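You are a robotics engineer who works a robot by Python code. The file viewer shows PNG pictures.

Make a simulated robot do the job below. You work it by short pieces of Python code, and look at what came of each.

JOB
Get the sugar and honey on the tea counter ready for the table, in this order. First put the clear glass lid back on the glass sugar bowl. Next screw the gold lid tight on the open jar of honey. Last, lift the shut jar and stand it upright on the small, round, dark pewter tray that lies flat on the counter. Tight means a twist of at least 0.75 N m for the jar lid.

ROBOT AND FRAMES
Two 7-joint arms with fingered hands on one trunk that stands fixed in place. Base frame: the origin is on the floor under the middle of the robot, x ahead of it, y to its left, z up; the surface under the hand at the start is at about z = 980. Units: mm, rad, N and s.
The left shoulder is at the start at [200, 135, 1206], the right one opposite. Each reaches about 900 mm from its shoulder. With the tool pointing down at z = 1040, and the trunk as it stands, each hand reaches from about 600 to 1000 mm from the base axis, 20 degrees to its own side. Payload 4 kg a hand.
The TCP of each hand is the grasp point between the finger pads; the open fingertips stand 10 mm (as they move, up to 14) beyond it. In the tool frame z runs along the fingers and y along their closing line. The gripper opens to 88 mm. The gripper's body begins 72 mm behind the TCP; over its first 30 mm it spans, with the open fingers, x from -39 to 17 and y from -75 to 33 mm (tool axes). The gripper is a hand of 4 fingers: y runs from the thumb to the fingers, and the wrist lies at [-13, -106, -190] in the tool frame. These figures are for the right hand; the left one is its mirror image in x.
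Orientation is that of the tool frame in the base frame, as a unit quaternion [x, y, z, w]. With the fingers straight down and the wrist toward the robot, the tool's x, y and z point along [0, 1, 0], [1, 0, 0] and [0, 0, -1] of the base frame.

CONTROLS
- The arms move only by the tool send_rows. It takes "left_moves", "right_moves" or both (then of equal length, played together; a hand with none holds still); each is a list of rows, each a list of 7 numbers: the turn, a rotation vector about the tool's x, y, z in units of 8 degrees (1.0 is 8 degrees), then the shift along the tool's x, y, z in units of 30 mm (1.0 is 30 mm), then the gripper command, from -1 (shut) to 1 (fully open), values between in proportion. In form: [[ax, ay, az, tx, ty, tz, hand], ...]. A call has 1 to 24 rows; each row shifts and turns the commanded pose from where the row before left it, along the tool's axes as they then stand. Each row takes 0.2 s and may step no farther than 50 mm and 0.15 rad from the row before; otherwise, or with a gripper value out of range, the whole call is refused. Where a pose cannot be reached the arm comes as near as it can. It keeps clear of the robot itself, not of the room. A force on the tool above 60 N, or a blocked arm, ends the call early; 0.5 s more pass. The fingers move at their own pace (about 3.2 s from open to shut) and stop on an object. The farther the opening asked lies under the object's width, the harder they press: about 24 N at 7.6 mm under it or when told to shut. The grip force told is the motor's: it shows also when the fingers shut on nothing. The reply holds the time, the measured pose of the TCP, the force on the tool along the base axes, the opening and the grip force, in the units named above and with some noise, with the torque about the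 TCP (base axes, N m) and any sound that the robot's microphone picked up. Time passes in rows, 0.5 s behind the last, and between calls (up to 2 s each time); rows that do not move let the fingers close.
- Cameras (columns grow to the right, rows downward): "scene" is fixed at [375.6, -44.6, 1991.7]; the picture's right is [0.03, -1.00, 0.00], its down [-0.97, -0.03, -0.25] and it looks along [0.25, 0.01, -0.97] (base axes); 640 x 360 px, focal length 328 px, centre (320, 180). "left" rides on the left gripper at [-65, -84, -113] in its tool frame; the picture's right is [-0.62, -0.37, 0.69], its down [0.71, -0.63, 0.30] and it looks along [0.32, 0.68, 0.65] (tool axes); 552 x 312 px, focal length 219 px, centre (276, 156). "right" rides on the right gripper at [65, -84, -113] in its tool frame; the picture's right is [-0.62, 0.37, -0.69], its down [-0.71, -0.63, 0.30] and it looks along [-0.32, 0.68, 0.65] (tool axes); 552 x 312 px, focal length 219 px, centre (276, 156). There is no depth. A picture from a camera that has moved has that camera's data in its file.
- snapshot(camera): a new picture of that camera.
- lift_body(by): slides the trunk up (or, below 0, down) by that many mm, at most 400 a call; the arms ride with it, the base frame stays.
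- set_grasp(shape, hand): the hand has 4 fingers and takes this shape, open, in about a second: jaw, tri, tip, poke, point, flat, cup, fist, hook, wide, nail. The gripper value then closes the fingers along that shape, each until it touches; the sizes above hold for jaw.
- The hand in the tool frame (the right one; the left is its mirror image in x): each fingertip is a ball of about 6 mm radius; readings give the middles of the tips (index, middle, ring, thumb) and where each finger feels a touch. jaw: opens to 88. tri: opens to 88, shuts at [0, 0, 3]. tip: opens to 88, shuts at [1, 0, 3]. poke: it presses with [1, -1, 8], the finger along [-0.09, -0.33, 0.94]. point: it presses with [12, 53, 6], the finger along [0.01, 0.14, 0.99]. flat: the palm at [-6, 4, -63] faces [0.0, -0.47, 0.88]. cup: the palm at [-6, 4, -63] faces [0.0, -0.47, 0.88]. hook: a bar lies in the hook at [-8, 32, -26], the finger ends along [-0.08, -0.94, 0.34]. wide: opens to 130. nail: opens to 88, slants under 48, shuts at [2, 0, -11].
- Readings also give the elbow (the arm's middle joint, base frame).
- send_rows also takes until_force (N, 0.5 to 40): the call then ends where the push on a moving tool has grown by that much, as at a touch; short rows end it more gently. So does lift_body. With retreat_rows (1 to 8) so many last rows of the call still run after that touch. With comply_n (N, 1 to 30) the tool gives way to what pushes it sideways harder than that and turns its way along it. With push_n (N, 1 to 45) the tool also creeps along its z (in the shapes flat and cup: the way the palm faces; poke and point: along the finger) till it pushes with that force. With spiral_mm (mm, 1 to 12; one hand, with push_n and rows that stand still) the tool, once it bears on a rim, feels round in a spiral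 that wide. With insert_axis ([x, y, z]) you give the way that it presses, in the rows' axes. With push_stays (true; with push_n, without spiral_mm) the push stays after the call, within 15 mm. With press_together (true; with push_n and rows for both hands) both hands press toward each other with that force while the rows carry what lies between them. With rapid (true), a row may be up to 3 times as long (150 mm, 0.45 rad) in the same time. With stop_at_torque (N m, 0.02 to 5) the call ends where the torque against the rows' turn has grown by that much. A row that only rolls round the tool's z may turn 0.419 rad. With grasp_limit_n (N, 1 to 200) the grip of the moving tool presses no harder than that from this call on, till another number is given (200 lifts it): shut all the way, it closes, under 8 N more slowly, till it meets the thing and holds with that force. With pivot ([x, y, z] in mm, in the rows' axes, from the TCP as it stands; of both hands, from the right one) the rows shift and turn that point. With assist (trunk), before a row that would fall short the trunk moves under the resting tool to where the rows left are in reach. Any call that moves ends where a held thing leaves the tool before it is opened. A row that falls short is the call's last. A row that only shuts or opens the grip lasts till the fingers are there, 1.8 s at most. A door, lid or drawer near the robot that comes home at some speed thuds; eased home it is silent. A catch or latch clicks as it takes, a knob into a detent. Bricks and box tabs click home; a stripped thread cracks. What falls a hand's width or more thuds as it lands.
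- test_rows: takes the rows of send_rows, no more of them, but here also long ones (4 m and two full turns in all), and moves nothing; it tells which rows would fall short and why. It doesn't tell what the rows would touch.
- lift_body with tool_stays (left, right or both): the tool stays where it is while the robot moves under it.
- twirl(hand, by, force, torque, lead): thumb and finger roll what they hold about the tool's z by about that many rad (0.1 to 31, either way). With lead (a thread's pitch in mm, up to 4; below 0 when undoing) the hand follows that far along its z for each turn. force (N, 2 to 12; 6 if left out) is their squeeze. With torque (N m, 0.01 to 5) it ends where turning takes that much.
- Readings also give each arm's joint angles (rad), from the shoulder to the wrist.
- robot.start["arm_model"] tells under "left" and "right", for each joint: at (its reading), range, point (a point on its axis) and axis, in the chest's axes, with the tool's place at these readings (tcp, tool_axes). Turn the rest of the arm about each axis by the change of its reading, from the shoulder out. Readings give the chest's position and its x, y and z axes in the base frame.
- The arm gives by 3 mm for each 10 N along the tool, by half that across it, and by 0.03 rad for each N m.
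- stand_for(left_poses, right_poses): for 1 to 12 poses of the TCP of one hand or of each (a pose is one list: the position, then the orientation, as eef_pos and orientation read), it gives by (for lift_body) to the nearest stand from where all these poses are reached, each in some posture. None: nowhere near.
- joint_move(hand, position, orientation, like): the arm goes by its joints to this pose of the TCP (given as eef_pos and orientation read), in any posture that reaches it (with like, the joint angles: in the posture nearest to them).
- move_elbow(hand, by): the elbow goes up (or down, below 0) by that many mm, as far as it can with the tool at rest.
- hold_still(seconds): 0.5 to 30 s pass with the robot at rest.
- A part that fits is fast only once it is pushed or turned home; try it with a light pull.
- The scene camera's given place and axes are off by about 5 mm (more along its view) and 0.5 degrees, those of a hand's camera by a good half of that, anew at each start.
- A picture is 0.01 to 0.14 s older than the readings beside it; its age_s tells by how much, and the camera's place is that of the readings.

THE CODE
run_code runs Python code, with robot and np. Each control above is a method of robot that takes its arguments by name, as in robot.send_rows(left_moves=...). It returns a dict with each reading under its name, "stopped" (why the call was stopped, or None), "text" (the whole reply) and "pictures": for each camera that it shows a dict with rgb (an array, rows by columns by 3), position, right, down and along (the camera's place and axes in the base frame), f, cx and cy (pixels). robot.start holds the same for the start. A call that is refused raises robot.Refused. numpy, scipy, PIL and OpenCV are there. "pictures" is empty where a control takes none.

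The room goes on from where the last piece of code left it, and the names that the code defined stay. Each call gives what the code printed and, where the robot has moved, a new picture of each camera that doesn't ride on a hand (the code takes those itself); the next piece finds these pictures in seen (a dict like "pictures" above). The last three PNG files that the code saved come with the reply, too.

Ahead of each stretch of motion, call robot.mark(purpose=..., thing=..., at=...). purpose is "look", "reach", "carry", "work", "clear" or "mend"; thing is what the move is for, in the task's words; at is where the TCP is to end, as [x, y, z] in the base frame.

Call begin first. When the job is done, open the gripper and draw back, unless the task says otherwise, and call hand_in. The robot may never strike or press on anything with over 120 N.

Request:
begin()

```text
The code runs in /workdir/runs/start0.
t: 0.0
left_eef_pos: [604.7, 205.7, 1221.2]
left_orientation: [0.707, 0.707, -0.001, 0.0]
left_contact_force: [-0.3, -0.4, -0.2]
left_ft_torque: [0.01, 0.02, 0.01]
left_gripper_width: 87.6
left_gripper_force: 0.1
left_shape: jaw
left_fingertips: [[-4.9, 49.3, 2.3], [9.8, 50.6, 3.7], [23.2, 50.1, 0.1], [-0.2, -49.9, -0.1]]
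left_joint angles: [0.182, -0.03, -0.087, 2.217, 0.464, 0.363, -0.658]
left_elbow: [222.8, 143.6, 1564.0]
right_eef_pos: [574.7, -283.4, 1288.7]
right_orientation: [0.707, 0.707, -0.001, -0.001]
right_contact_force: [0.5, 0.1, -0.5]
right_ft_torque: [0.0, -0.02, -0.02]
right_gripper_width: 87.7
right_gripper_force: 0.1
right_shape: jaw
right_fingertips: [[5.1, 48.6, 2.0], [-9.1, 49.9, 3.6], [-22.9, 50.0, 0.1], [0.4, -49.8, 1.2]]
right_joint angles: [0.449, -0.093, -0.082, 2.058, 0.504, 0.665, -0.852]
right_elbow: [204.2, -140.1, 1564.6]
trunk travel left (down, up): [-661.0, 109.0]
chest position: [201.2, -0.4, 1203.8]
chest axes: [[1.0, -0.0002, -0.0011], [0.0002, 1.0, 0.0], [0.0011, 0.0, 1.0]]
at 0 s; pictures: scene
```

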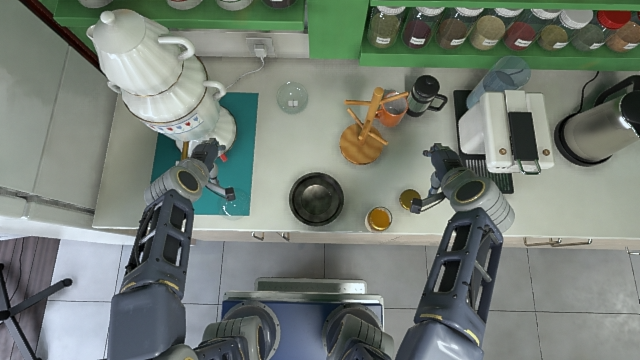

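```python
from PIL import Image
import cv2
print(robot.start.keys())
print(robot.start['arm_model'])
def save(p,name,box=None,s=3):
    im=Image.fromarray(np.asarray(p['rgb']).astype('uint8'))
    if box: im=im.crop(box)
    im=im.resize((int(im.width*s),int(im.height*s)),Image.BICUBIC)
    im.save(name)
def snap(c):
    return robot.snapshot(camera=c)['pictures'][c]
S0=snap('scene');L0=snap('left');R0=snap('right')
for p in (S0,L0,R0): print({k:v for k,v in p.items() if k!='rgb'})
save(S0,'s.png',(180,60,480,250),5)
save(L0,'l.png',s=2.5);save(R0,'r.png',s=2.5)
```

```text
dict_keys(['stopped', 'text', 't', 'left_eef_pos', 'left_orientation', 'left_contact_force', 'left_ft_torque', 'left_gripper_width', 'left_gripper_force', 'left_shape', 'left_fingertips', 'left_joint angles', 'left_elbow', 'right_eef_pos', 'right_orientation', 'right_contact_force', 'right_ft_torque', 'right_gripper_width', 'right_gripper_force', 'right_shape', 'right_fingertips', 'right_joint angles', 'right_elbow', 'trunk travel left (down, up)', 'chest position', 'chest axes', 'pictures', 'arm_model'])
{'left': {'at': [0.18239, -0.02932, -0.08796, 2.21639, 0.46478, 0.36233, -0.65799], 'range': [[-2.16421, 2.16421], [-1.46608, 2.05949], [-2.56563, 2.56563], [0.03491, 2.56563], [-2.86234, 2.86234], [-2.00713, 2.00713], [-3.00197, 3.00197]], 'point': [[-1.2, 135.0, -149.5], [-1.4, 135.0, 0.5], [-4.6, 134.5, 108.6], [23.5, 143.0, 361.9], [124.6, 171.0, 333.0], [295.7, 218.0, 207.6], [337.9, 218.0, 151.7]], 'axis': [[-0.0011, 0.0, 1.0], [-0.1813, 0.9834, -0.0002], [0.0299, 0.0053, -0.9995], [-0.2671, 0.9637, -0.0029], [-0.7874, -0.2165, 0.5772], [-0.4878, 0.7913, -0.3686], [-0.6027, 0.0002, 0.798]], 'slides': [False, False, False, False, False, False, False], 'tcp': [401.8, 205.4, 17.9], 'tool_axes': [[0.0003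, 1.0, -0.0001], [1.0, -0.0003, 0.0011], [0.0011, -0.0001, -1.0]]}, 'right': {'at': [0.44855, -0.09233, -0.08116, 2.05739, 0.50423, 0.66427, -0.85102], 'range': [[-2.16421, 2.16421], [-1.46608, 2.05949], [-2.56563, 2.56563], [0.03491, 2.56563], [-2.86234, 2.86234], [-2.00713, 2.00713], [-3.00197, 3.00197]], 'point': [[-1.2, -135.0, -149.5], [-1.4, -135.0, 0.5], [-10.5, -130.6, 108.2], [0.1, -139.2, 362.8], [93.9, -194.0, 357.7], [267.4, -294.8, 274.4], [309.6, -294.8, 218.6]], 'axis': [[0.0011, 0.0, -1.0], [0.4337, 0.9011, 0.0005], [-0.0842, 0.04, 0.9956], [0.505, 0.8631, 0.008], [0.7987, -0.4638, -0.3834], [0.6002, 0.6591, 0.4531], [0.6026, -0.0002, -0.798]], 'slides': [False, False, False, False, False, False, False], 'tcp': [373.5, -282.2, 84.7], 'tool_axes': [[0.0002, 1.0, -0.0001], [1.0, -0.0002, 0.001], [0.001, -0.0001, -1.0]]}}
{'position': array([ 375.6,  -44.6, 1991.7]), 'right': array([ 0.0268, -0.9996,  0.    ]), 'down': array([-0.9688, -0.0259, -0.2465]), 'along': array([ 0.2464,  0.0066, -0.9691]), 'f': 327.5, 'cx': 320.0, 'cy': 180.0, 'age_s': 0.106}
{'position': array([ 521.5,  139.6, 1336.2]), 'right': array([-0.3701, -0.6206, -0.6913]), 'down': array([-0.6304,  0.7143, -0.3039]), 'along': array([ 0.6825,  0.3233, -0.6555]), 'f': 219.2, 'cx': 276.0, 'cy': 156.0, 'age_s': 0.049}
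{'position': array([ 492.1, -217.4, 1403.2]), 'right': array([ 0.3685, -0.6196,  0.693 ]), 'down': array([-0.6307, -0.7143, -0.3034]), 'along': array([ 0.683 , -0.3253, -0.654 ]), 'f': 219.2, 'cx': 276.0, 'cy': 156.0, 'age_s': 0.033}
at 0 s; pictures: s.png, l.png, r.png
```

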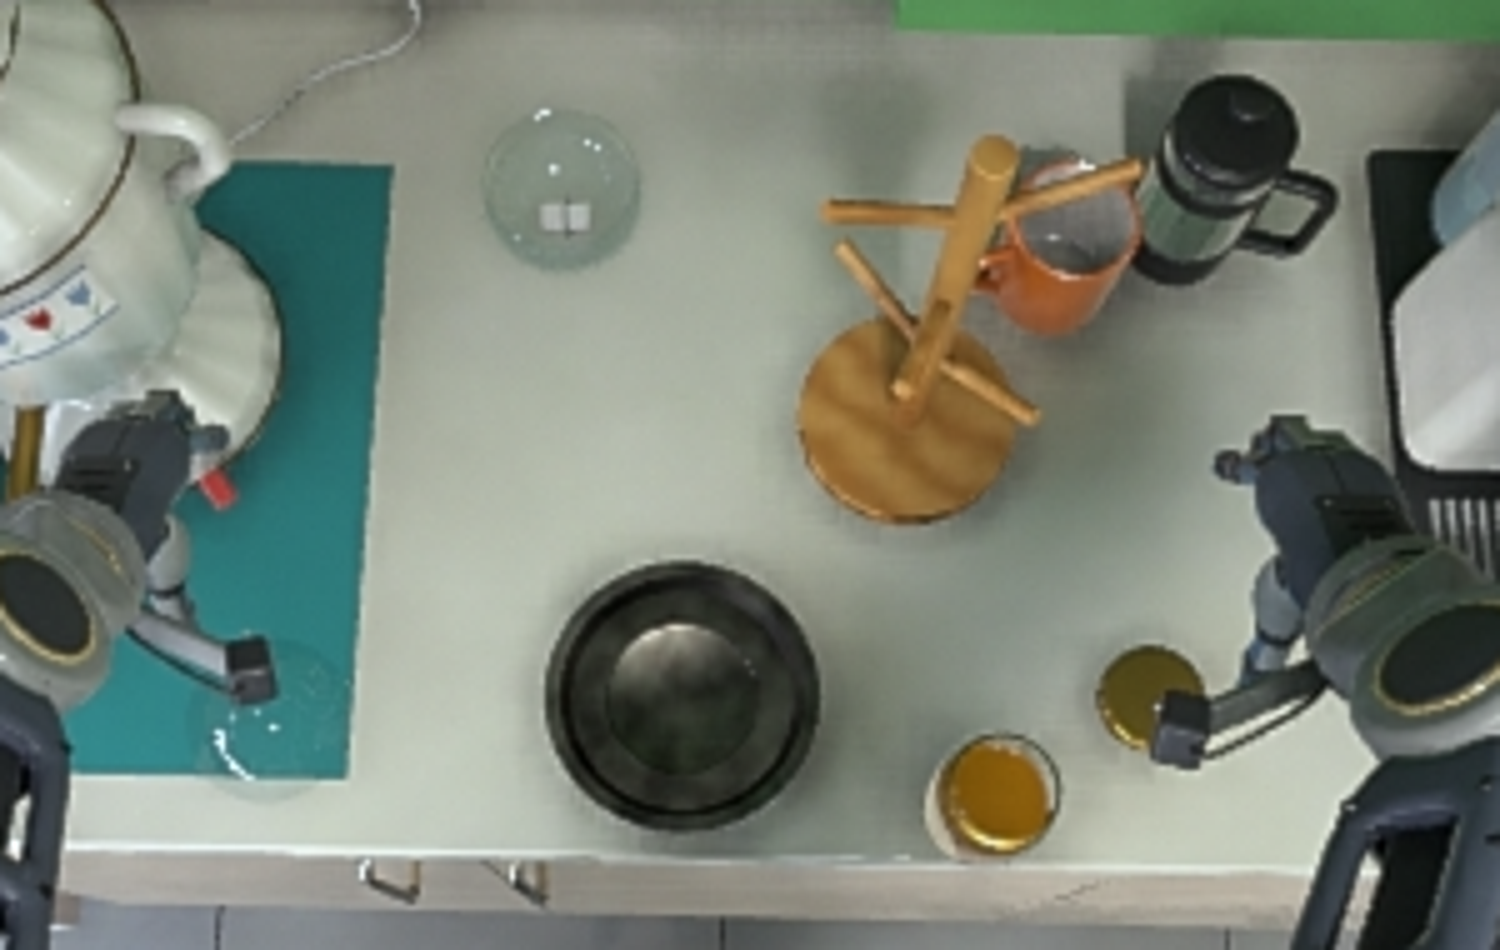

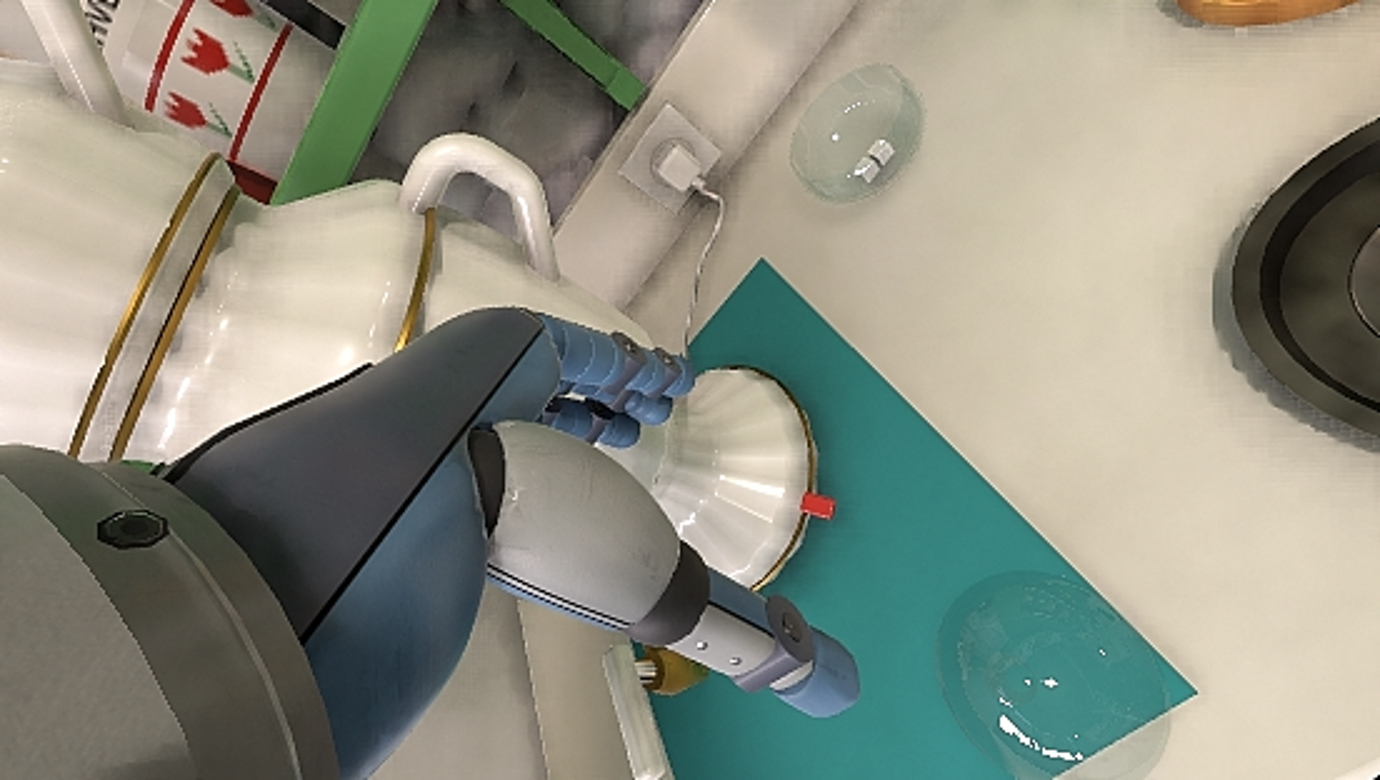

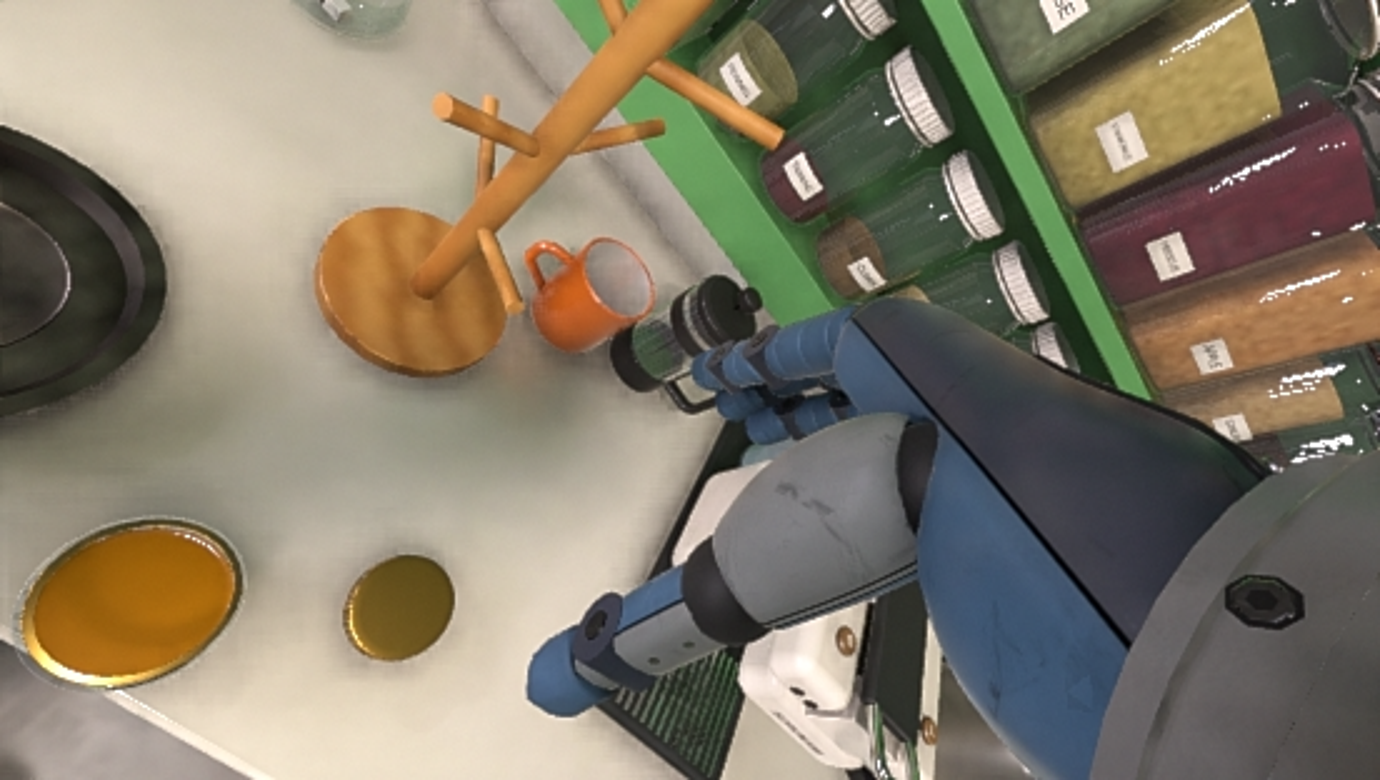

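```python
from scipy.spatial.transform import Rotation as Rot
def avg(c,n=6):
    ps=[snap(c) for _ in range(n)]
    p=dict(ps[0]); p['rgb']=np.mean([q['rgb'].astype(float) for q in ps],0)
    for k in('position','right','down','along'): p[k]=np.mean([q[k] for q in ps],0)
    return p
def ray(p,u,v):
    d=p['along']+p['right']*(u-p['cx'])/p['f']+p['down']*(v-p['cy'])/p['f']
    return d/np.linalg.norm(d)
def onz(p,u,v,z):
    d=ray(p,u,v); return p['position']+d*(z-p['position'][2])/d[2]
def proj(p,X):
    X=np.asarray(X,float)-p['position']
    z=X@p['along']
    return np.stack([p['cx']+p['f']*(X@p['right'])/z,p['cy']+p['f']*(X@p['down'])/z],-1)
def tri(obs):
    A=np.zeros((3,3));b=np.zeros(3)
    for p,u,v in obs:
        d=ray(p,u,v);M=np.eye(3)-np.outer(d,d);A+=M;b+=M@p['position']
    X=np.linalg.solve(A,b)
    return X,[np.round(proj(p,X)-[u,v],1) for p,u,v in obs]
def zoom(p,name,box,s=8,gain=1,curves=(),grid=10):
    a=np.asarray(p['rgb'],float)[box[1]:box[3],box[0]:box[2]]
    m=a.mean((0,1)); a=np.clip((a-m)*gain+(m if gain==1 else 128),0,255).astype('uint8')
    a=np.ascontiguousarray(cv2.resize(a,None,fx=s,fy=s,interpolation=cv2.INTER_CUBIC))
    if grid:
      for u in range((box[0]//grid+1)*grid,box[2],grid):
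        x=int((u-box[0])*s); cv2.line(a,(x,0),(x,8),(255,255,0),1); cv2.putText(a,str(u),(x-12,20),0,0.4,(255,0,0),1)
      for v in range((box[1]//grid+1)*grid,box[3],grid):
        y=int((v-box[1])*s); cv2.line(a,(0,y),(8,y),(255,255,0),1); cv2.putText(a,str(v),(10,y+4),0,0.4,(255,0,0),1)
    for c in curves:
        uv=(proj(p,c)-box[:2])*s
        for q in np.atleast_2d(uv): cv2.circle(a,(int(q[0]),int(q[1])),1,(255,0,255),-1)
    Image.fromarray(a).save(name)
def circ(x,y,z,r,n=60):
    t=np.linspace(0,2*np.pi,n,endpoint=False)
    return np.stack([x+r*np.cos(t),y+r*np.sin(t),z+0*t],1)
S0=avg('scene');L0=avg('left');R0=avg('right')
zoom(L0,'a.png',(360,210,490,312),10,1.8)
zoom(L0,'b.png',(300,10,390,100),10,2.5)
zoom(S0,'c.png',(205,70,330,230),8,1.8)
print('cube',tri([(S0,293,103.3),(L0,875/2.5,162/2.5)]))
print('matc',tri([(S0,180+348/5,60+778/5),(L0,1198/2.5,692/2.5)]))
print('matc2',tri([(S0,180+393/5,60+166/5),(L0,762/2.5,257/2.5)]))
print('gold',tri([(S0,180+1150/5,60+697/5),(R0,400/2.5,607/2.5)]))
print('jar',tri([(S0,180+1000/5,60+793/5),(R0,137/2.5,601/2.5)]))
```

```text
cube (array([890.22939399,  58.32982606, 994.35391411]), [array([0.3, 0.2]), array([-0.7,  0.2])])
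matc (array([517.23687012, 178.06344802, 965.58232671]), [array([ 0.9, -0.7]), array([-0.1,  3.2])])
matc2 (array([926.92693536, 176.32547152, 990.41404709]), [array([0.5, 0.2]), array([-0.6,  0.3])])
gold (array([ 568.51816484, -308.27746915, 1031.41549287]), [array([ 0.1, -0.4]), array([-0.8,  0.6])])
jar (array([ 506.35549043, -212.38716988, 1054.21959519]), [array([-0.3, -0.7]), array([-1.1,  2.1])])
at 0 s; pictures: a.png, b.png, c.png
```

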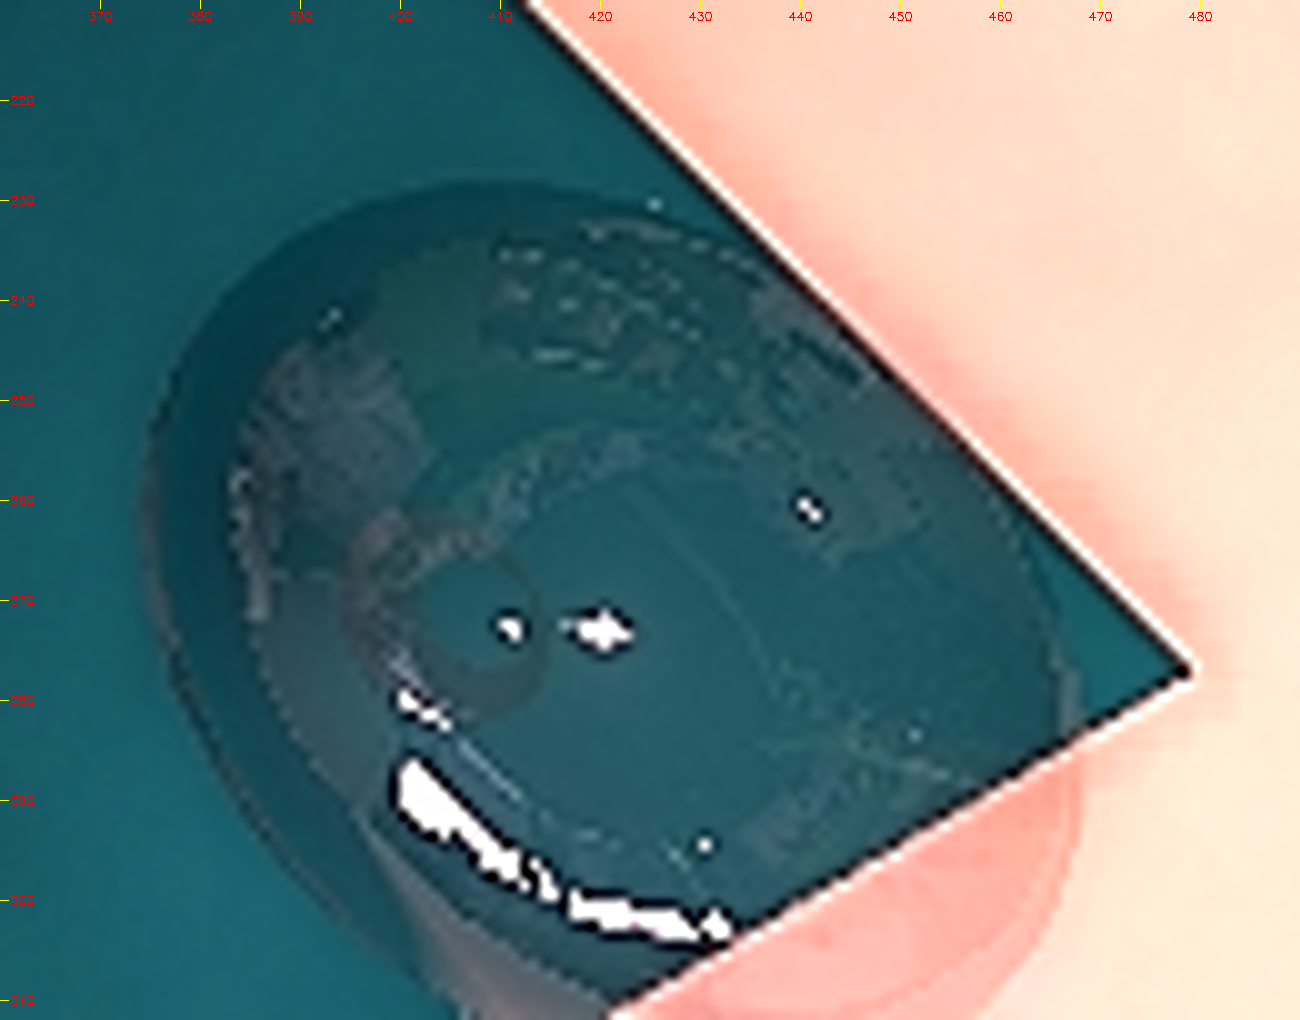

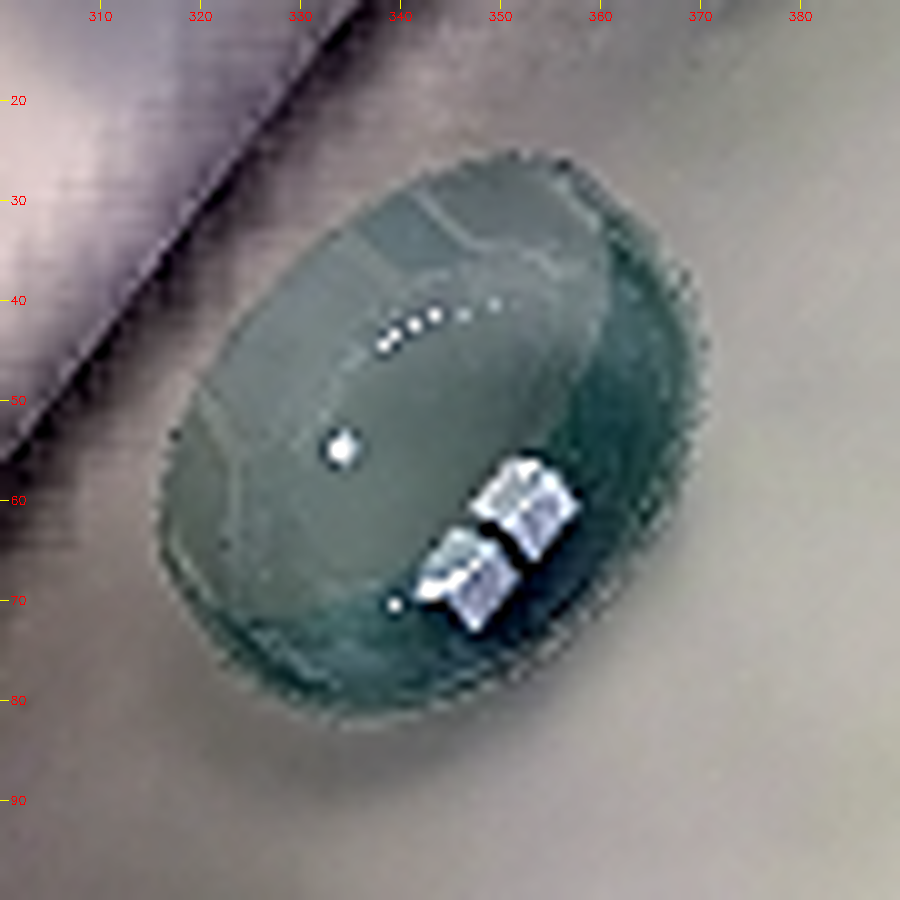

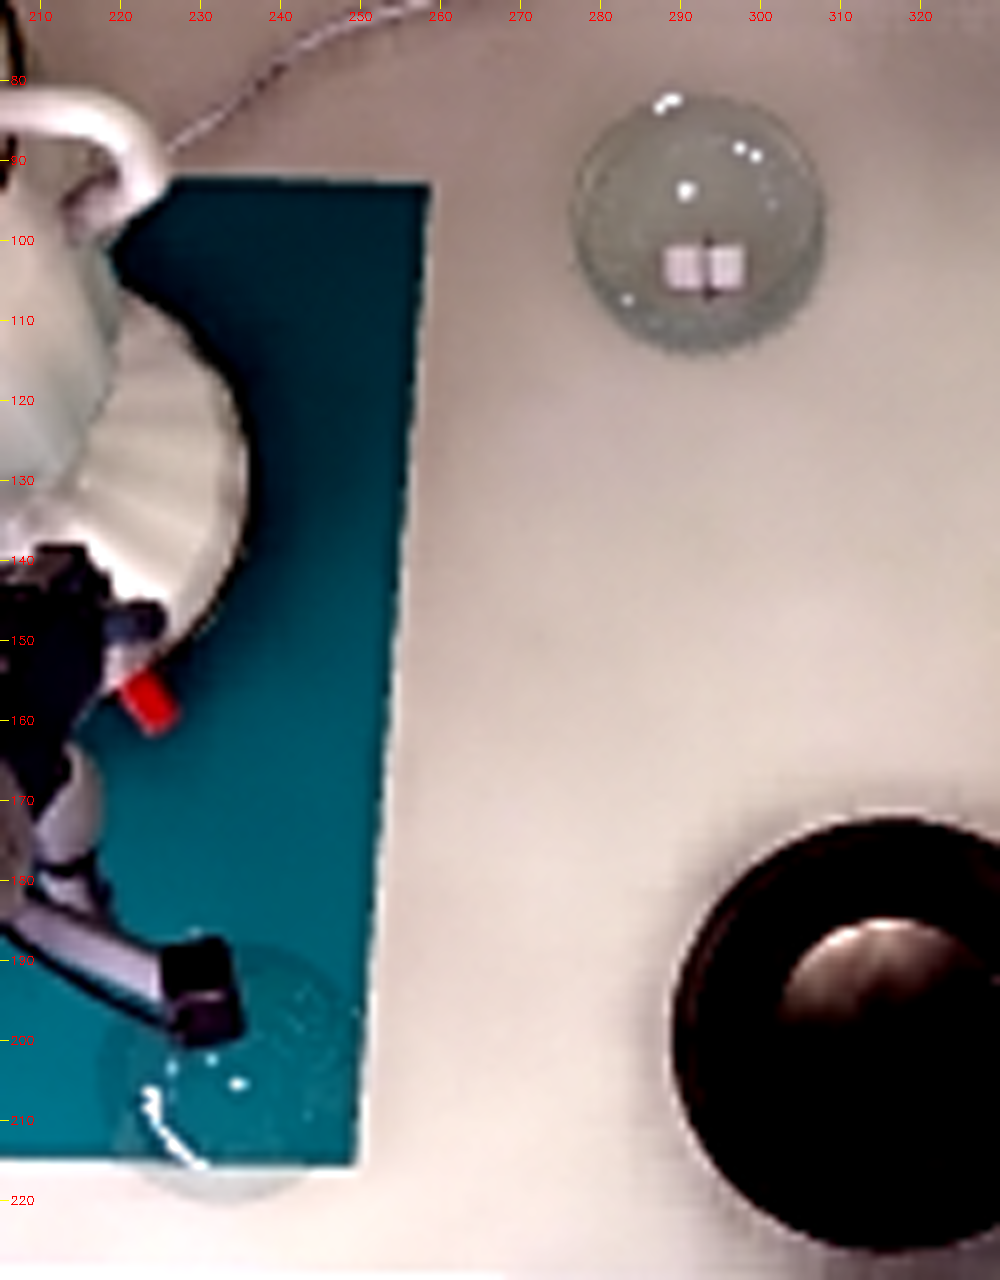

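```python
from scipy.optimize import least_squares
def fitc(p,pts,z):
    P=np.array([onz(p,u,v,z) for u,v in pts])[:,:2]
    r=least_squares(lambda c:np.hypot(*(P-c[:2]).T)-c[2],[*P.mean(0),30])
    return np.round(r.x,1),np.round(np.std(r.fun),2)
lidL=[(374,262),(377,247),(384,238),(395,230.5),(409,228),(425,231),(376.5,277),(382,288),(391,299),(400,306),(461,263),(467,278),(468.3,287),(465,302),(458,311)]
for z in (981,990,1000,1010): print('lid',z,fitc(L0,lidL,z))
lidS=[(217,205),(221,215),(233,220),(244,216),(250,204),(246,193),(237,188)]
for z in (981,990,1000,1010): print('lidS',z,fitc(S0,lidS,z))
for z in (1000,1010,1020,1030,1040):print('knob',onz(L0,404.4,271.7,z))
bowlL=[(316,62),(319,50),(327,39),(340,29),(351,25.2),(358,28),(361.3,36),(359,46),(322,71),(330,72)]
for z in (1020,1030,1040,1050,1060): print('bowl',z,fitc(L0,bowlL,z),fitc(S0,[(276.5,96),(281,86),(292,81.8),(303,86.5),(308,97)],z))
for pt,pl in (((249.6,215.6),(479.2,277)),((258.6,93.2),(304.8,102.8))):
    print(onz(S0,*pt,982),onz(L0,*pl,982))
zoom(R0,'a.png',(0,190,200,290),7,1)
zoom(S0,'b.png',(355,180,435,245),14,1)
zoom(L0,'c.png',(385,250,435,295),20,4)
```

```text
lid 981 (array([555.5, 225. ,  51.6]), np.float64(0.57))
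lid 990 (array([554.6, 222.9,  50.3]), np.float64(0.56))
lid 1000 (array([553.7, 220.5,  48.9]), np.float64(0.54))
lid 1010 (array([552.7, 218.1,  47.4]), np.float64(0.53))
lidS 981 (array([548.5, 230.4,  51.2]), np.float64(0.44))
lidS 990 (array([547. , 227.9,  50.7]), np.float64(0.43))
lidS 1000 (array([545.3, 225.2,  50.2]), np.float64(0.43))
lidS 1010 (array([543.6, 222.5,  49.7]), np.float64(0.42))
knob [ 558.11617283  232.34916271 1000.        ]
knob [ 557.02705406  229.59041308 1010.        ]
knob [ 555.9379353   226.83166344 1020.        ]
knob [ 554.84881654  224.07291381 1030.        ]
knob [ 553.75969777  221.31416417 1040.        ]
bowl 1020 (array([922.3,  50.3,  51.5]), np.float64(0.62)) (array([903.7,  61.2,  51.5]), np.float64(1.04))
bowl 1030 (array([909.6,  53.1,  49.9]), np.float64(0.6)) (array([898.2,  60.2,  51. ]), np.float64(1.03))
bowl 1040 (array([896.9,  55.9,  48.2]), np.float64(0.58)) (array([892.8,  59.1,  50.5]), np.float64(1.02))
bowl 1050 (array([884.3,  58.8,  46.6]), np.float64(0.56)) (array([887.4,  58. ,  49.9]), np.float64(1.01))
bowl 1060 (array([871.6,  61.6,  45. ]), np.float64(0.54)) (array([881.9,  56.9,  49.4]), np.float64(1.0))
[512.80413551 177.09148261 982.        ] [519.42651566 174.02534513 982.        ]
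[932.13269324 179.81471114 982.        ] [935.89515163 175.621989   982.        ]
at 0 s; pictures: a.png, b.png, c.png
```

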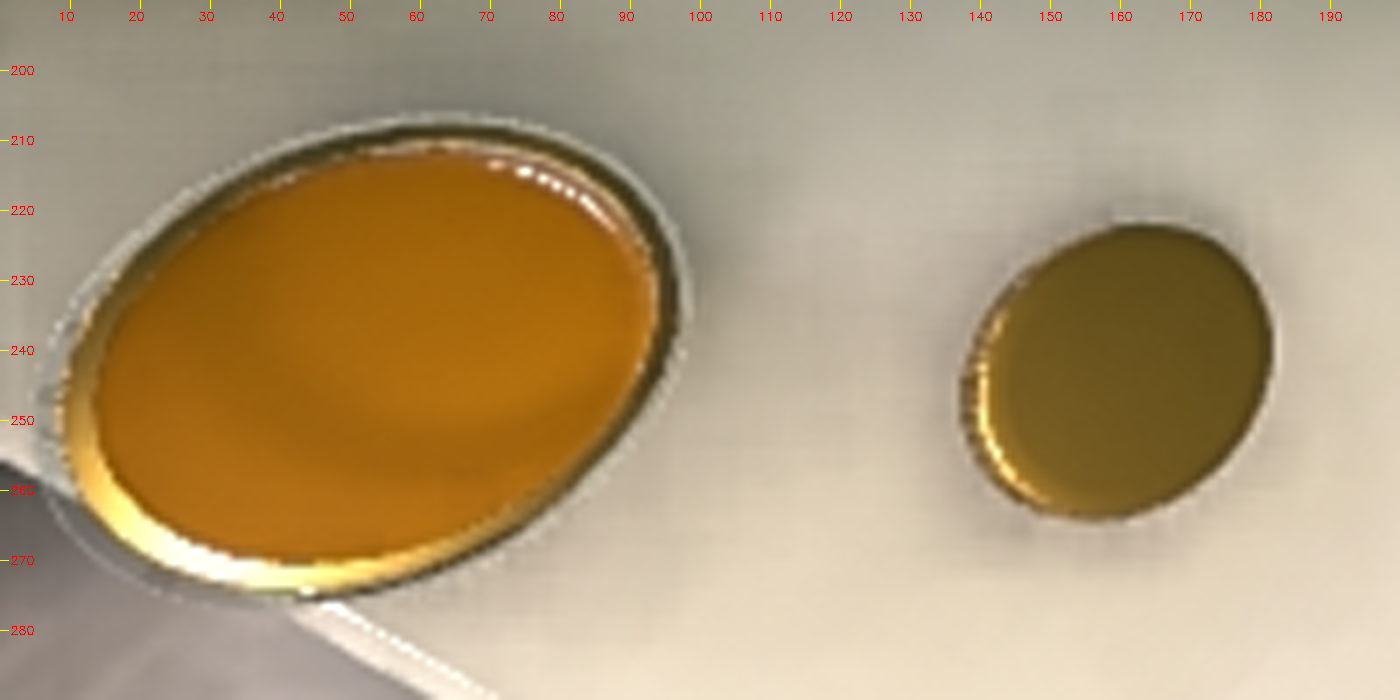

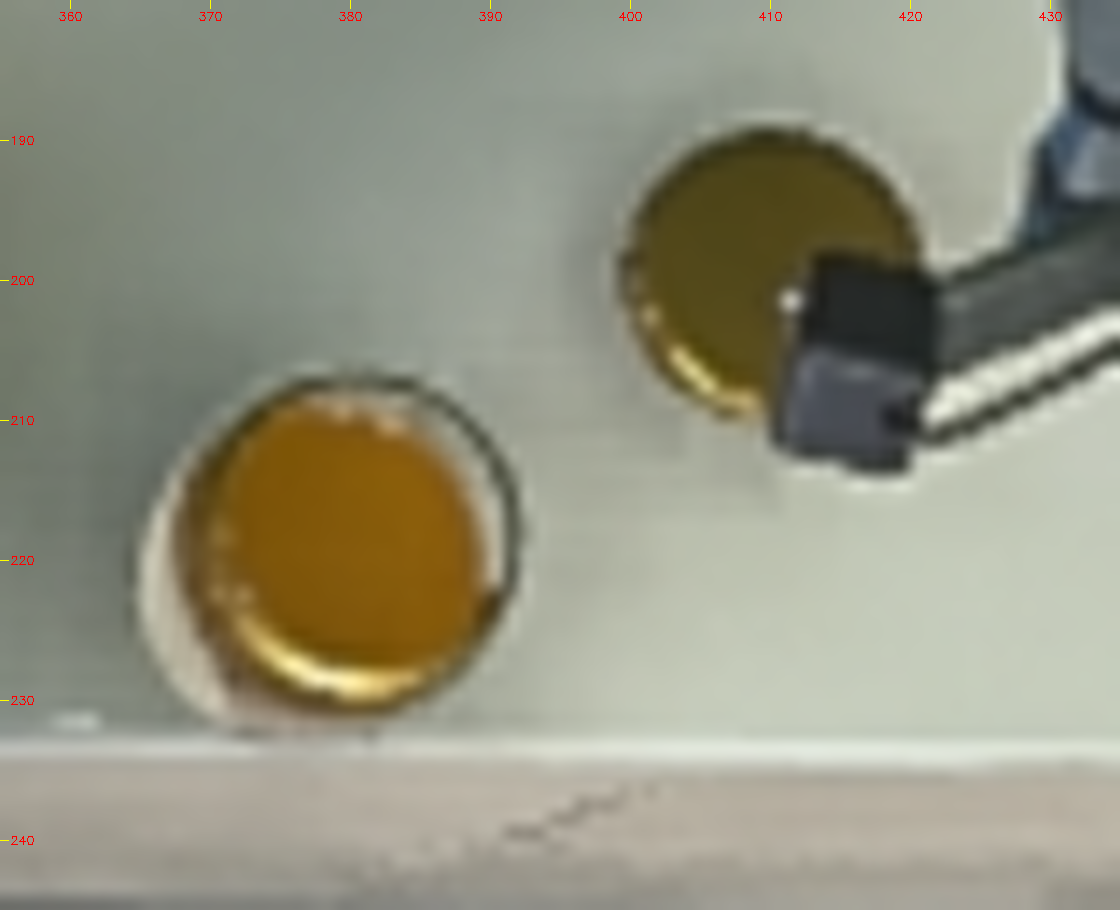

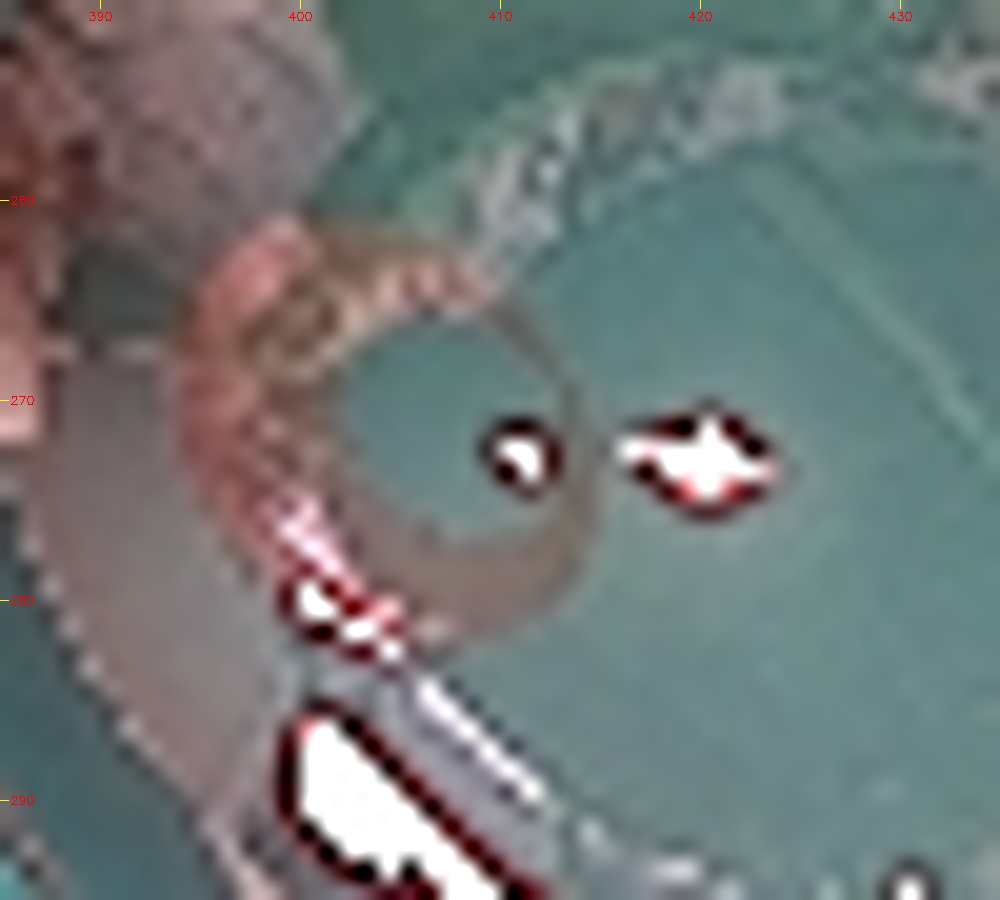

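```python
from scipy.spatial.transform import Slerp
ST=dict(robot.start)
D0=np.array([[0,1,0],[1,0,0],[0,0,-1.]]).T
def Rz(a): return Rot.from_euler('z',a,degrees=True).as_matrix()
def down(a=0): return Rz(a)@D0
def side(az,tilt):
    # left hand: fingers point to azimuth az, tilted down by tilt; camera on top
    a=np.radians(az);t=np.radians(tilt)
    z=np.array([np.cos(a)*np.cos(t),np.sin(a)*np.cos(t),-np.sin(t)])
    y=np.array([-np.sin(a),np.cos(a),0]); return np.stack([np.cross(y,z),y,z],1)
def pq(p,R): return [float(v) for v in list(p)+list(Rot.from_matrix(R).as_quat())]
AM=robot.start['arm_model']
def fk(h,q,chest=None):
    m=AM[h]; R=np.eye(3);t=np.zeros(3);pts=[]
    for i in range(7):
        p=np.array(m['point'][i]);a=np.array(m['axis'][i]);pts.append(R@p+t)
        Ri=Rot.from_rotvec(a/np.linalg.norm(a)*(q[i]-m['at'][i])).as_matrix()
        t=t+R@(p-Ri@p);R=R@Ri
    c=np.array(ST['chest position']) if chest is None else np.array([201.2,-.4,chest])
    return R@np.array(m['tcp'])+t+c,R@np.array(m['tool_axes']).T,np.array(pts)+c
def ik(h,p,R,q0,chest=None):
    lo,hi=np.array(AM[h]['range']).T
    q0=np.clip(q0,lo+.031,hi-.031)
    def f(q):
        P,RR,_=fk(h,q,chest); return np.r_[P-p,300*Rot.from_matrix(RR@R.T).as_rotvec(),2*(q-q0)]
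    r=least_squares(f,q0,bounds=(lo+.03,hi-.03)); return r.x,np.linalg.norm(r.fun[:6])
jarR=[(62,206.5),(80,209),(92,218),(98.5,233),(96,245),(88,257),(50,208)]
jarS=[(380,206.3),(387,208.5),(391,213),(392.3,219),(390,225),(385,229.5),(379.5,231),(374,208.5),(370,213),(368.5,219)]
for z in (1050,1070,1090,1110): print(z,fitc(R0,jarR,z),fitc(S0,jarS,z))
goldR=[(163,222),(174,224.5),(180,231),(181.7,239),(179,250),(170,260),(157,264),(150,226)]
goldS=[(410,189),(417,191.7),(420.7,197),(403,192),(400,198),(402,205.5),(408,209.6)]
for z in (985,995,1005): print(z,fitc(R0,goldR,z),fitc(S0,goldS,z))
trayS=[(289,199),(316.5,172),(344,199),(316,226),(297,180),(336,180),(335.5,218)]
for z in (985,995,1005,1015): print('tray',z,fitc(S0,trayS,z),fitc(R0,[(0,50),(25,58),(50,78),(63,100),(66,117),(58,138),(30,157),(0,167)],z),fitc(L0,[(551,47),(520,68),(500,92),(492.5,115),(500,140),(525,163),(551,175)],z))
print('edge',[onz(S0,u,v,980).round() for u,v in((250,230),(400,233.5))])
print('tree',onz(S0,361.5,143.5,995),tri([(S0,180+905/5,60+388/5),(R0,442/2.5,106/2.5)]),tri([(S0,180+843/5,60+245/5),(R0,490/2.5,100/2.5)]),tri([(S0,180+1138/5,60+168/5),(R0,778/2.5,138/2.5)]),tri([(S0,180+1035/5,60+414/5),(R0,514/2.5,308/2.5)]))
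print('samovar handle',tri([(S0,180+215/5,60+155/5),(L0,470/2.5,150/2.5)]))
print(robot.stand_for(left_poses=[pq([555,223,1033],down(0)),pq([897,56,1085],down(0))])['text'])
for a in (-90,-60,-30,0,30,60,90,120,150): print(a,robot.stand_for(right_poses=[pq([511,-214,1080],down(a))])['text'])
for az in (-60,-75,-90,-110):
  for t in (0,20,35): print(az,t,robot.stand_for(left_poses=[pq([511,-214,1025],side(az,t)),pq([570,-30,1035],side(az,t))])['text'])
```

```text
1050 (array([ 508.8, -212.1,   36.8]), np.float64(0.28)) (array([ 505.7, -215.3,   34.4]), np.float64(1.03))
1070 (array([ 507.8, -212.4,   34.7]), np.float64(0.26)) (array([ 502.9, -211.7,   33.6]), np.float64(1.0))
1090 (array([ 506.9, -212.7,   32.6]), np.float64(0.25)) (array([ 500.1, -208.1,   32.9]), np.float64(0.98))
1110 (array([ 506. , -213. ,   30.5]), np.float64(0.23)) (array([ 497.4, -204.5,   32.2]), np.float64(0.96))
985 (array([ 581.8, -321.8,   33.2]), np.float64(0.3)) (array([ 576.1, -322.4,   33.3]), np.float64(0.32))
995 (array([ 579.7, -319.3,   32.4]), np.float64(0.29)) (array([ 574.1, -319.6,   33. ]), np.float64(0.31))
1005 (array([ 577.5, -316.8,   31.6]), np.float64(0.29)) (array([ 572.1, -316.9,   32.7]), np.float64(0.31))
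tray 985 (array([572. , -28.2,  85.7]), np.float64(0.31)) (array([578. , -22. ,  88.9]), np.float64(1.46)) (array([574.9, -35.7,  88.2]), np.float64(0.56))
tray 995 (array([570. , -28.4,  84.9]), np.float64(0.3)) (array([576. , -26.7,  86.8]), np.float64(1.43)) (array([573.3, -30.7,  85.7]), np.float64(0.55))
tray 1005 (array([568.1, -28.5,  84. ]), np.float64(0.3)) (array([573.9, -31.3,  84.7]), np.float64(1.39)) (array([571.8, -25.7,  83.2]), np.float64(0.53))
tray 1015 (array([566.1, -28.7,  83.2]), np.float64(0.3)) (array([571.8, -36. ,  82.6]), np.float64(1.36)) (array([570.3, -20.7,  80.7]), np.float64(0.52))
edge [array([469., 173., 980.]), array([ 471., -287.,  980.])]
tree [ 754.2938352  -168.63377419  995.        ] (array([ 687.56912925, -140.96125765, 1214.3531666 ]), [array([ 0.3, -0.3]), array([-1.1, -0.3])]) (array([ 805.50300777, -116.39340769, 1136.48790516]), [array([ 0.6, -0.4]), array([-1.3, -0.4])]) (array([ 768.27386069, -241.803457  , 1294.90940773]), [array([ 0.6, -0.1]), array([-0.9, -0.8])]) (array([ 706.37091749, -223.18228561, 1132.44783458]), [array([ 0.2, -0.1]), array([-0.4, -0.1])])
samovar handle (array([ 770.80553998,  198.68064873, 1281.18134098]), [array([ 0.3, -0. ]), array([-0.4,  0.4])])
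by: 0.0
-90 by: 0.0
-60 by: -100.0
-30 by: -100.0
0 by: -100.0
30 by: 0.0
60 by: 0.0
90 by: 0.0
120 by: 0.0
150 by: 0.0
-60 0 by: 100.0
-60 20 by: -300.0
-60 35 by: -300.0
-75 0 by: 0.0
-75 20 by: 100.0
-75 35 by: 100.0
-90 0 by: 0.0
-90 20 by: 0.0
-90 35 by: 0.0
-110 0 by: 0.0
-110 20 by: 0.0
-110 35 by: 0.0
at 0 s; pictures: scene
```

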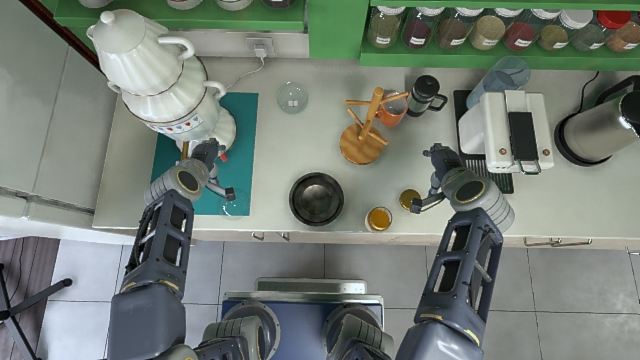

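```python
np.set_printoptions(suppress=True,precision=2,linewidth=160)
def cur(h): return np.array(ST[h+'_eef_pos'],float),Rot.from_quat(ST[h+'_orientation']).as_matrix()
def sim(h,q,wps,chest,n=8):
    p0,R0_,_=fk(h,q,chest);out=[]
    for p,R in wps:
        sl=Slerp([0,1],Rot.from_matrix([R0_,R]));em=0
        for s in np.linspace(0,1,n+1)[1:]:
            q,e=ik(h,p0+(np.array(p)-p0)*s,sl(s).as_matrix(),q,chest);em=max(em,e)
        out.append((q,em,fk(h,q,chest)[2]));p0=np.array(p,float);R0_=R
    return out
for ch in (1300,1204,1100,1000):
    print('chest',ch)
    angs=(60,120,150,120,90,60,30,0,-30,-60)
    o=sim('right',np.array(AM['right']['at']),[([508,-212,1072],down(a)) for a in angs],ch,4)
    for a,(q,e,P) in zip(angs,o): print('  R',a,q,round(e,1),P[3].round(),P[5].round())
    o=sim('left',np.array(AM['left']['at']),[([555,223,1033],down(0)),([897,56,1085],down(0))],ch)
    for q,e,P in o: print('  L',q,round(e,1),P[3].round(),P[5].round())
    for az,t in((-75,15),(-90,0),(-90,15),(-90,30),(-110,15)):
        q,e,P=sim('left',o[-1][0],[([650,30,1150],down(0)),([508,-100,1060],side(az,t)),([508,-212,1025],side(az,t))],ch)[-1]
        print('  Ls',az,t,q,round(e,1),P[3].round(),P[5].round())
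```

```text
chest 1300
  R 60 [ 0.62  0.62  0.05  2.39  1.32  0.64 -2.91] 0.0 [ 394. -273. 1573.] [ 466. -310. 1262.]
  R 120 [ 0.36  0.71 -0.06  2.09  0.5   0.96 -2.93] 0.0 [ 445. -231. 1550.] [ 572. -297. 1262.]
  R 150 [ 0.36  0.74  0.09  2.02  0.11  1.02 -2.97] 0.0 [ 453. -227. 1543.] [ 606. -254. 1262.]
  R 120 [ 0.48  0.71  0.09  2.09  0.4   0.92 -2.83] 0.0 [ 435. -254. 1550.] [ 572. -297. 1262.]
  R 90 [ 0.61  0.67  0.11  2.22  0.74  0.76 -2.76] 0.0 [ 409. -277. 1561.] [ 521. -318. 1262.]
  R 60 [ 0.77  0.63  0.21  2.39  1.26  0.55 -2.86] 0.0 [ 379. -297. 1571.] [ 466. -310. 1262.]
  R 30 [ 0.07  0.67 -0.54  2.54  1.93  0.93 -2.91] 8.3 [ 446. -173. 1563.] [ 431. -282. 1261.]
  R 0 [-0.06  0.66 -0.54  2.54  2.34  0.76 -2.64] 44.0 [ 447. -139. 1565.] [ 449. -249. 1263.]
  R -30 [-0.49  0.73 -0.73  2.54  2.83  0.5  -2.28] 53.1 [ 441.  -33. 1550.] [ 470. -178. 1265.]
  R -60 [-0.87  0.89 -0.93  2.54  2.83  0.21 -1.56] 47.1 [ 412.   69. 1511.] [ 473. -124. 1261.]
  L [-0.    0.79 -0.41  2.52  2.6   0.88 -2.83] 0.2 [ 479.  149. 1531.] [ 449.  236. 1223.]
  L [-0.08  1.03  0.06  1.25  2.69 -0.24 -2.64] 0.0 [ 527.  106. 1454.] [ 791.   69. 1275.]
  Ls -75 15 [-0.07  1.58  0.65  2.31  2.83  1.77 -2.59] 0.0 [ 557.   85. 1269.] [ 357.  -59. 1062.]
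  Ls -90 0 [-0.2   1.51  0.36  2.17  2.48  1.76 -2.18] 0.0 [ 552.   50. 1288.] [ 402.  -22. 1012.]
  Ls -90 15 [-0.27  1.35  0.34  2.29  2.7   1.63 -2.24] 0.0 [ 542.   26. 1347.] [ 402.  -25. 1062.]
  Ls -90 30 [ 0.18  1.53  0.78  2.35  2.83  1.28 -2.97] 9.0 [ 560.  174. 1289.] [ 403.  -35. 1101.]
  Ls -110 15 [-0.15  1.29  0.29  2.16  2.26  1.31 -2.15] 0.0 [ 551.   71. 1366.] [ 472.   -0. 1062.]
chest 1204
  R 60 [ 0.54  0.32 -0.04  2.38  1.03  0.8  -2.5 ] 0.0 [ 326. -213. 1535.] [ 466. -310. 1262.]
  R 120 [ 0.43  0.48  0.02  2.08  0.39  1.16 -2.77] 0.0 [ 381. -217. 1508.] [ 572. -297. 1262.]
  R 150 [ 0.35  0.51  0.08  2.02  0.12  1.25 -2.96] 0.0 [ 397. -204. 1501.] [ 606. -254. 1262.]
  R 120 [ 0.43  0.48  0.02  2.08  0.39  1.16 -2.77] 0.0 [ 381. -217. 1508.] [ 572. -297. 1262.]
  R 90 [ 0.49  0.41 -0.03  2.21  0.68  1.   -2.61] 0.0 [ 356. -220. 1520.] [ 521. -318. 1262.]
  R 60 [ 0.53  0.32 -0.05  2.38  1.03  0.8  -2.51] 0.0 [ 327. -213. 1535.] [ 466. -310. 1262.]
  R 30 [ 0.5   0.23 -0.07  2.54  1.5   0.58 -2.47] 5.5 [ 303. -194. 1547.] [ 428. -279. 1263.]
  R 0 [ 0.06  0.2  -0.38  2.54  1.88  0.34 -2.23] 38.9 [ 302. -155. 1552.] [ 444. -244. 1276.]
  R -30 [-0.75  0.29 -1.    2.54  2.83  0.08 -2.47] 46.9 [ 310.  -76. 1545.] [ 462. -178. 1280.]
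  R -60 [-1.12  0.54 -1.26  2.54  2.83 -0.12 -1.8 ] 41.6 [ 316.   25. 1508.] [ 468. -126. 1268.]
  L [ 0.1   0.39 -0.32  2.54  2.4   0.5  -2.71] 5.6 [ 368.  163. 1524.] [ 455.  238. 1224.]
  L [ 0.02  0.89  0.23  1.23  2.59 -0.44 -2.64] 0.0 [ 503.  131. 1403.] [ 791.   69. 1275.]
  Ls -75 15 [ 0.19  1.64  0.97  2.49  2.83  1.68 -2.97] 57.2 [ 557.  173. 1161.] [ 358.  -54. 1051.]
  Ls -90 0 [ 0.21  1.51  0.77  2.39  2.45  1.43 -2.57] 9.3 [ 558.  186. 1201.] [ 402.  -22. 1012.]
  Ls -90 15 [ 0.31  1.49  0.95  2.48  2.77  1.27 -2.91] 32.6 [ 553.  217. 1211.] [ 402.  -25. 1062.]
  Ls -90 30 [-1.2   0.89 -0.61  2.49  2.83  1.37 -1.44] 45.5 [ 327. -137. 1408.] [ 423.  -29. 1120.]
  Ls -110 15 [ 0.34  1.3   0.84  2.34  2.39  0.83 -2.52] 0.0 [ 542.  227. 1278.] [ 472.   -0. 1062.]
chest 1100
  R 60 [ 0.44  0.07 -0.14  2.27  0.8   1.02 -2.14] 0.0 [ 254. -167. 1457.] [ 466. -310. 1262.]
  R 120 [ 0.39  0.28 -0.02  1.98  0.37  1.44 -2.66] 0.0 [ 325. -188. 1436.] [ 572. -297. 1262.]
  R 150 [ 0.34  0.32  0.06  1.92  0.13  1.53 -2.94] 0.0 [ 342. -183. 1431.] [ 606. -254. 1262.]
  R 120 [ 0.39  0.28 -0.02  1.98  0.37  1.44 -2.66] 0.0 [ 325. -188. 1436.] [ 572. -297. 1262.]
  R 90 [ 0.43  0.2  -0.09  2.1   0.6   1.27 -2.41] 0.0 [ 295. -183. 1447.] [ 521. -318. 1262.]
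  R 60 [ 0.45  0.07 -0.14  2.27  0.8   1.02 -2.14] 0.0 [ 254. -167. 1457.] [ 466. -310. 1262.]
  R 30 [ 0.44 -0.07 -0.12  2.43  0.96  0.69 -1.82] 0.0 [ 208. -144. 1463.] [ 423. -276. 1262.]
  R 0 [ 0.48 -0.18  0.06  2.54  0.94  0.32 -1.26] 2.1 [ 174. -120. 1462.] [ 404. -225. 1263.]
  R -30 [ 1.21 -0.35  0.87  2.54  0.52  0.24 -0.23] 8.7 [ 191.  -31. 1448.] [ 417. -171. 1267.]
  R -60 [ 1.61 -0.75  1.2   2.48  0.62  0.49  0.23] 4.5 [ 243.   98. 1375.] [ 444. -127. 1262.]
  L [ 0.23  0.04 -0.15  2.47  1.49  0.23 -1.79] 0.0 [ 248.  152. 1459.] [ 449.  236. 1223.]
  L [-0.45  0.87 -0.7   1.09  0.69  0.72 -0.27] 0.1 [ 474.   30. 1313.] [ 791.   69. 1275.]
  Ls -75 15 [-2.13 -1.44 -1.69  2.54  0.14 -0.57 -0.15] 169.4 [ 422.  417. 1145.] [ 474.  105. 1087.]
  Ls -90 0 [-2.13 -1.44 -1.84  2.54 -0.55 -0.47  0.46] 138.5 [ 422.  419. 1140.] [ 471.  113. 1052.]
  Ls -90 15 [-2.13 -1.44 -1.7   2.54  0.09 -0.43 -0.17] 134.0 [ 422.  418. 1144.] [ 474.  106. 1084.]
  Ls -90 30 [-1.48  0.59 -0.87  2.54 -0.36 -1.07  1.77] 78.0 [ 248.  -81. 1387.] [ 409.  -46. 1111.]
  Ls -110 15 [-0.93  0.68 -0.53  2.44  2.36  1.52 -1.43] 1.0 [ 365.  -56. 1360.] [ 472.   -0. 1062.]
chest 1000
  R 60 [ 0.39 -0.07 -0.18  2.07  0.67  1.25 -1.87] 0.0 [ 208. -146. 1363.] [ 466. -310. 1262.]
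  R 120 [ 0.34  0.17 -0.08  1.8   0.38  1.72 -2.57] 0.0 [ 290. -170. 1350.] [ 572. -297. 1262.]
  R 150 [ 0.29  0.21  0.01  1.73  0.15  1.82 -2.91] 0.0 [ 308. -167. 1345.] [ 606. -254. 1262.]
  R 120 [ 0.34  0.17 -0.08  1.8   0.38  1.72 -2.57] 0.0 [ 290. -170. 1350.] [ 572. -297. 1262.]
  R 90 [ 0.38  0.07 -0.15  1.92  0.56  1.52 -2.23] 0.0 [ 255. -163. 1357.] [ 521. -318. 1262.]
  R 60 [ 0.4  -0.07 -0.17  2.07  0.67  1.25 -1.87] 0.0 [ 208. -146. 1363.] [ 466. -310. 1262.]
  R 30 [ 0.45 -0.22 -0.09  2.22  0.69  0.93 -1.43] 0.0 [ 159. -120. 1360.] [ 423. -276. 1262.]
  R 0 [ 0.63 -0.35  0.16  2.32  0.56  0.65 -0.82] 0.0 [ 130.  -78. 1351.] [ 402. -225. 1262.]
  R -30 [ 1.05 -0.49  0.6   2.33  0.37  0.6  -0.14] 0.0 [ 146.   -0. 1332.] [ 410. -170. 1262.]
  R -60 [ 1.46 -0.72  0.92  2.26  0.34  0.78  0.36] 0.0 [ 205.   87. 1286.] [ 444. -127. 1262.]
  L [ 0.22 -0.16 -0.15  2.29  0.47  0.44 -0.74] 0.0 [ 177.  135. 1362.] [ 449.  236. 1223.]
  L [-0.15  0.76 -0.1   0.8   0.01  0.93  0.1 ] 0.0 [ 473.   97. 1236.] [ 791.   69. 1275.]
  Ls -75 15 [-0.13  0.27  0.84  2.54  0.4  -1.01  1.05] 62.8 [ 316.   92. 1341.] [ 368.  -73. 1070.]
  Ls -90 0 [-0.33  0.42  0.35  2.54  2.83  1.33 -1.64] 53.8 [ 365.   65. 1315.] [ 421.  -30. 1013.]
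  Ls -90 15 [-0.68  0.2  -0.02  2.54  2.83  0.97 -1.6 ] 38.9 [ 285.   66. 1346.] [ 412.  -30. 1066.]
  Ls -90 30 [-1.36  0.09 -0.68  2.49  2.83  0.61 -1.66] 15.6 [ 235.   78. 1357.] [ 403.  -41. 1109.]
  Ls -110 15 [-0.62  0.29 -0.18  2.42  2.22  1.12 -1.35] 0.0 [ 315.   60. 1336.] [ 472.   -0. 1062.]
at 0 s; pictures: none, as the robot has not moved
```

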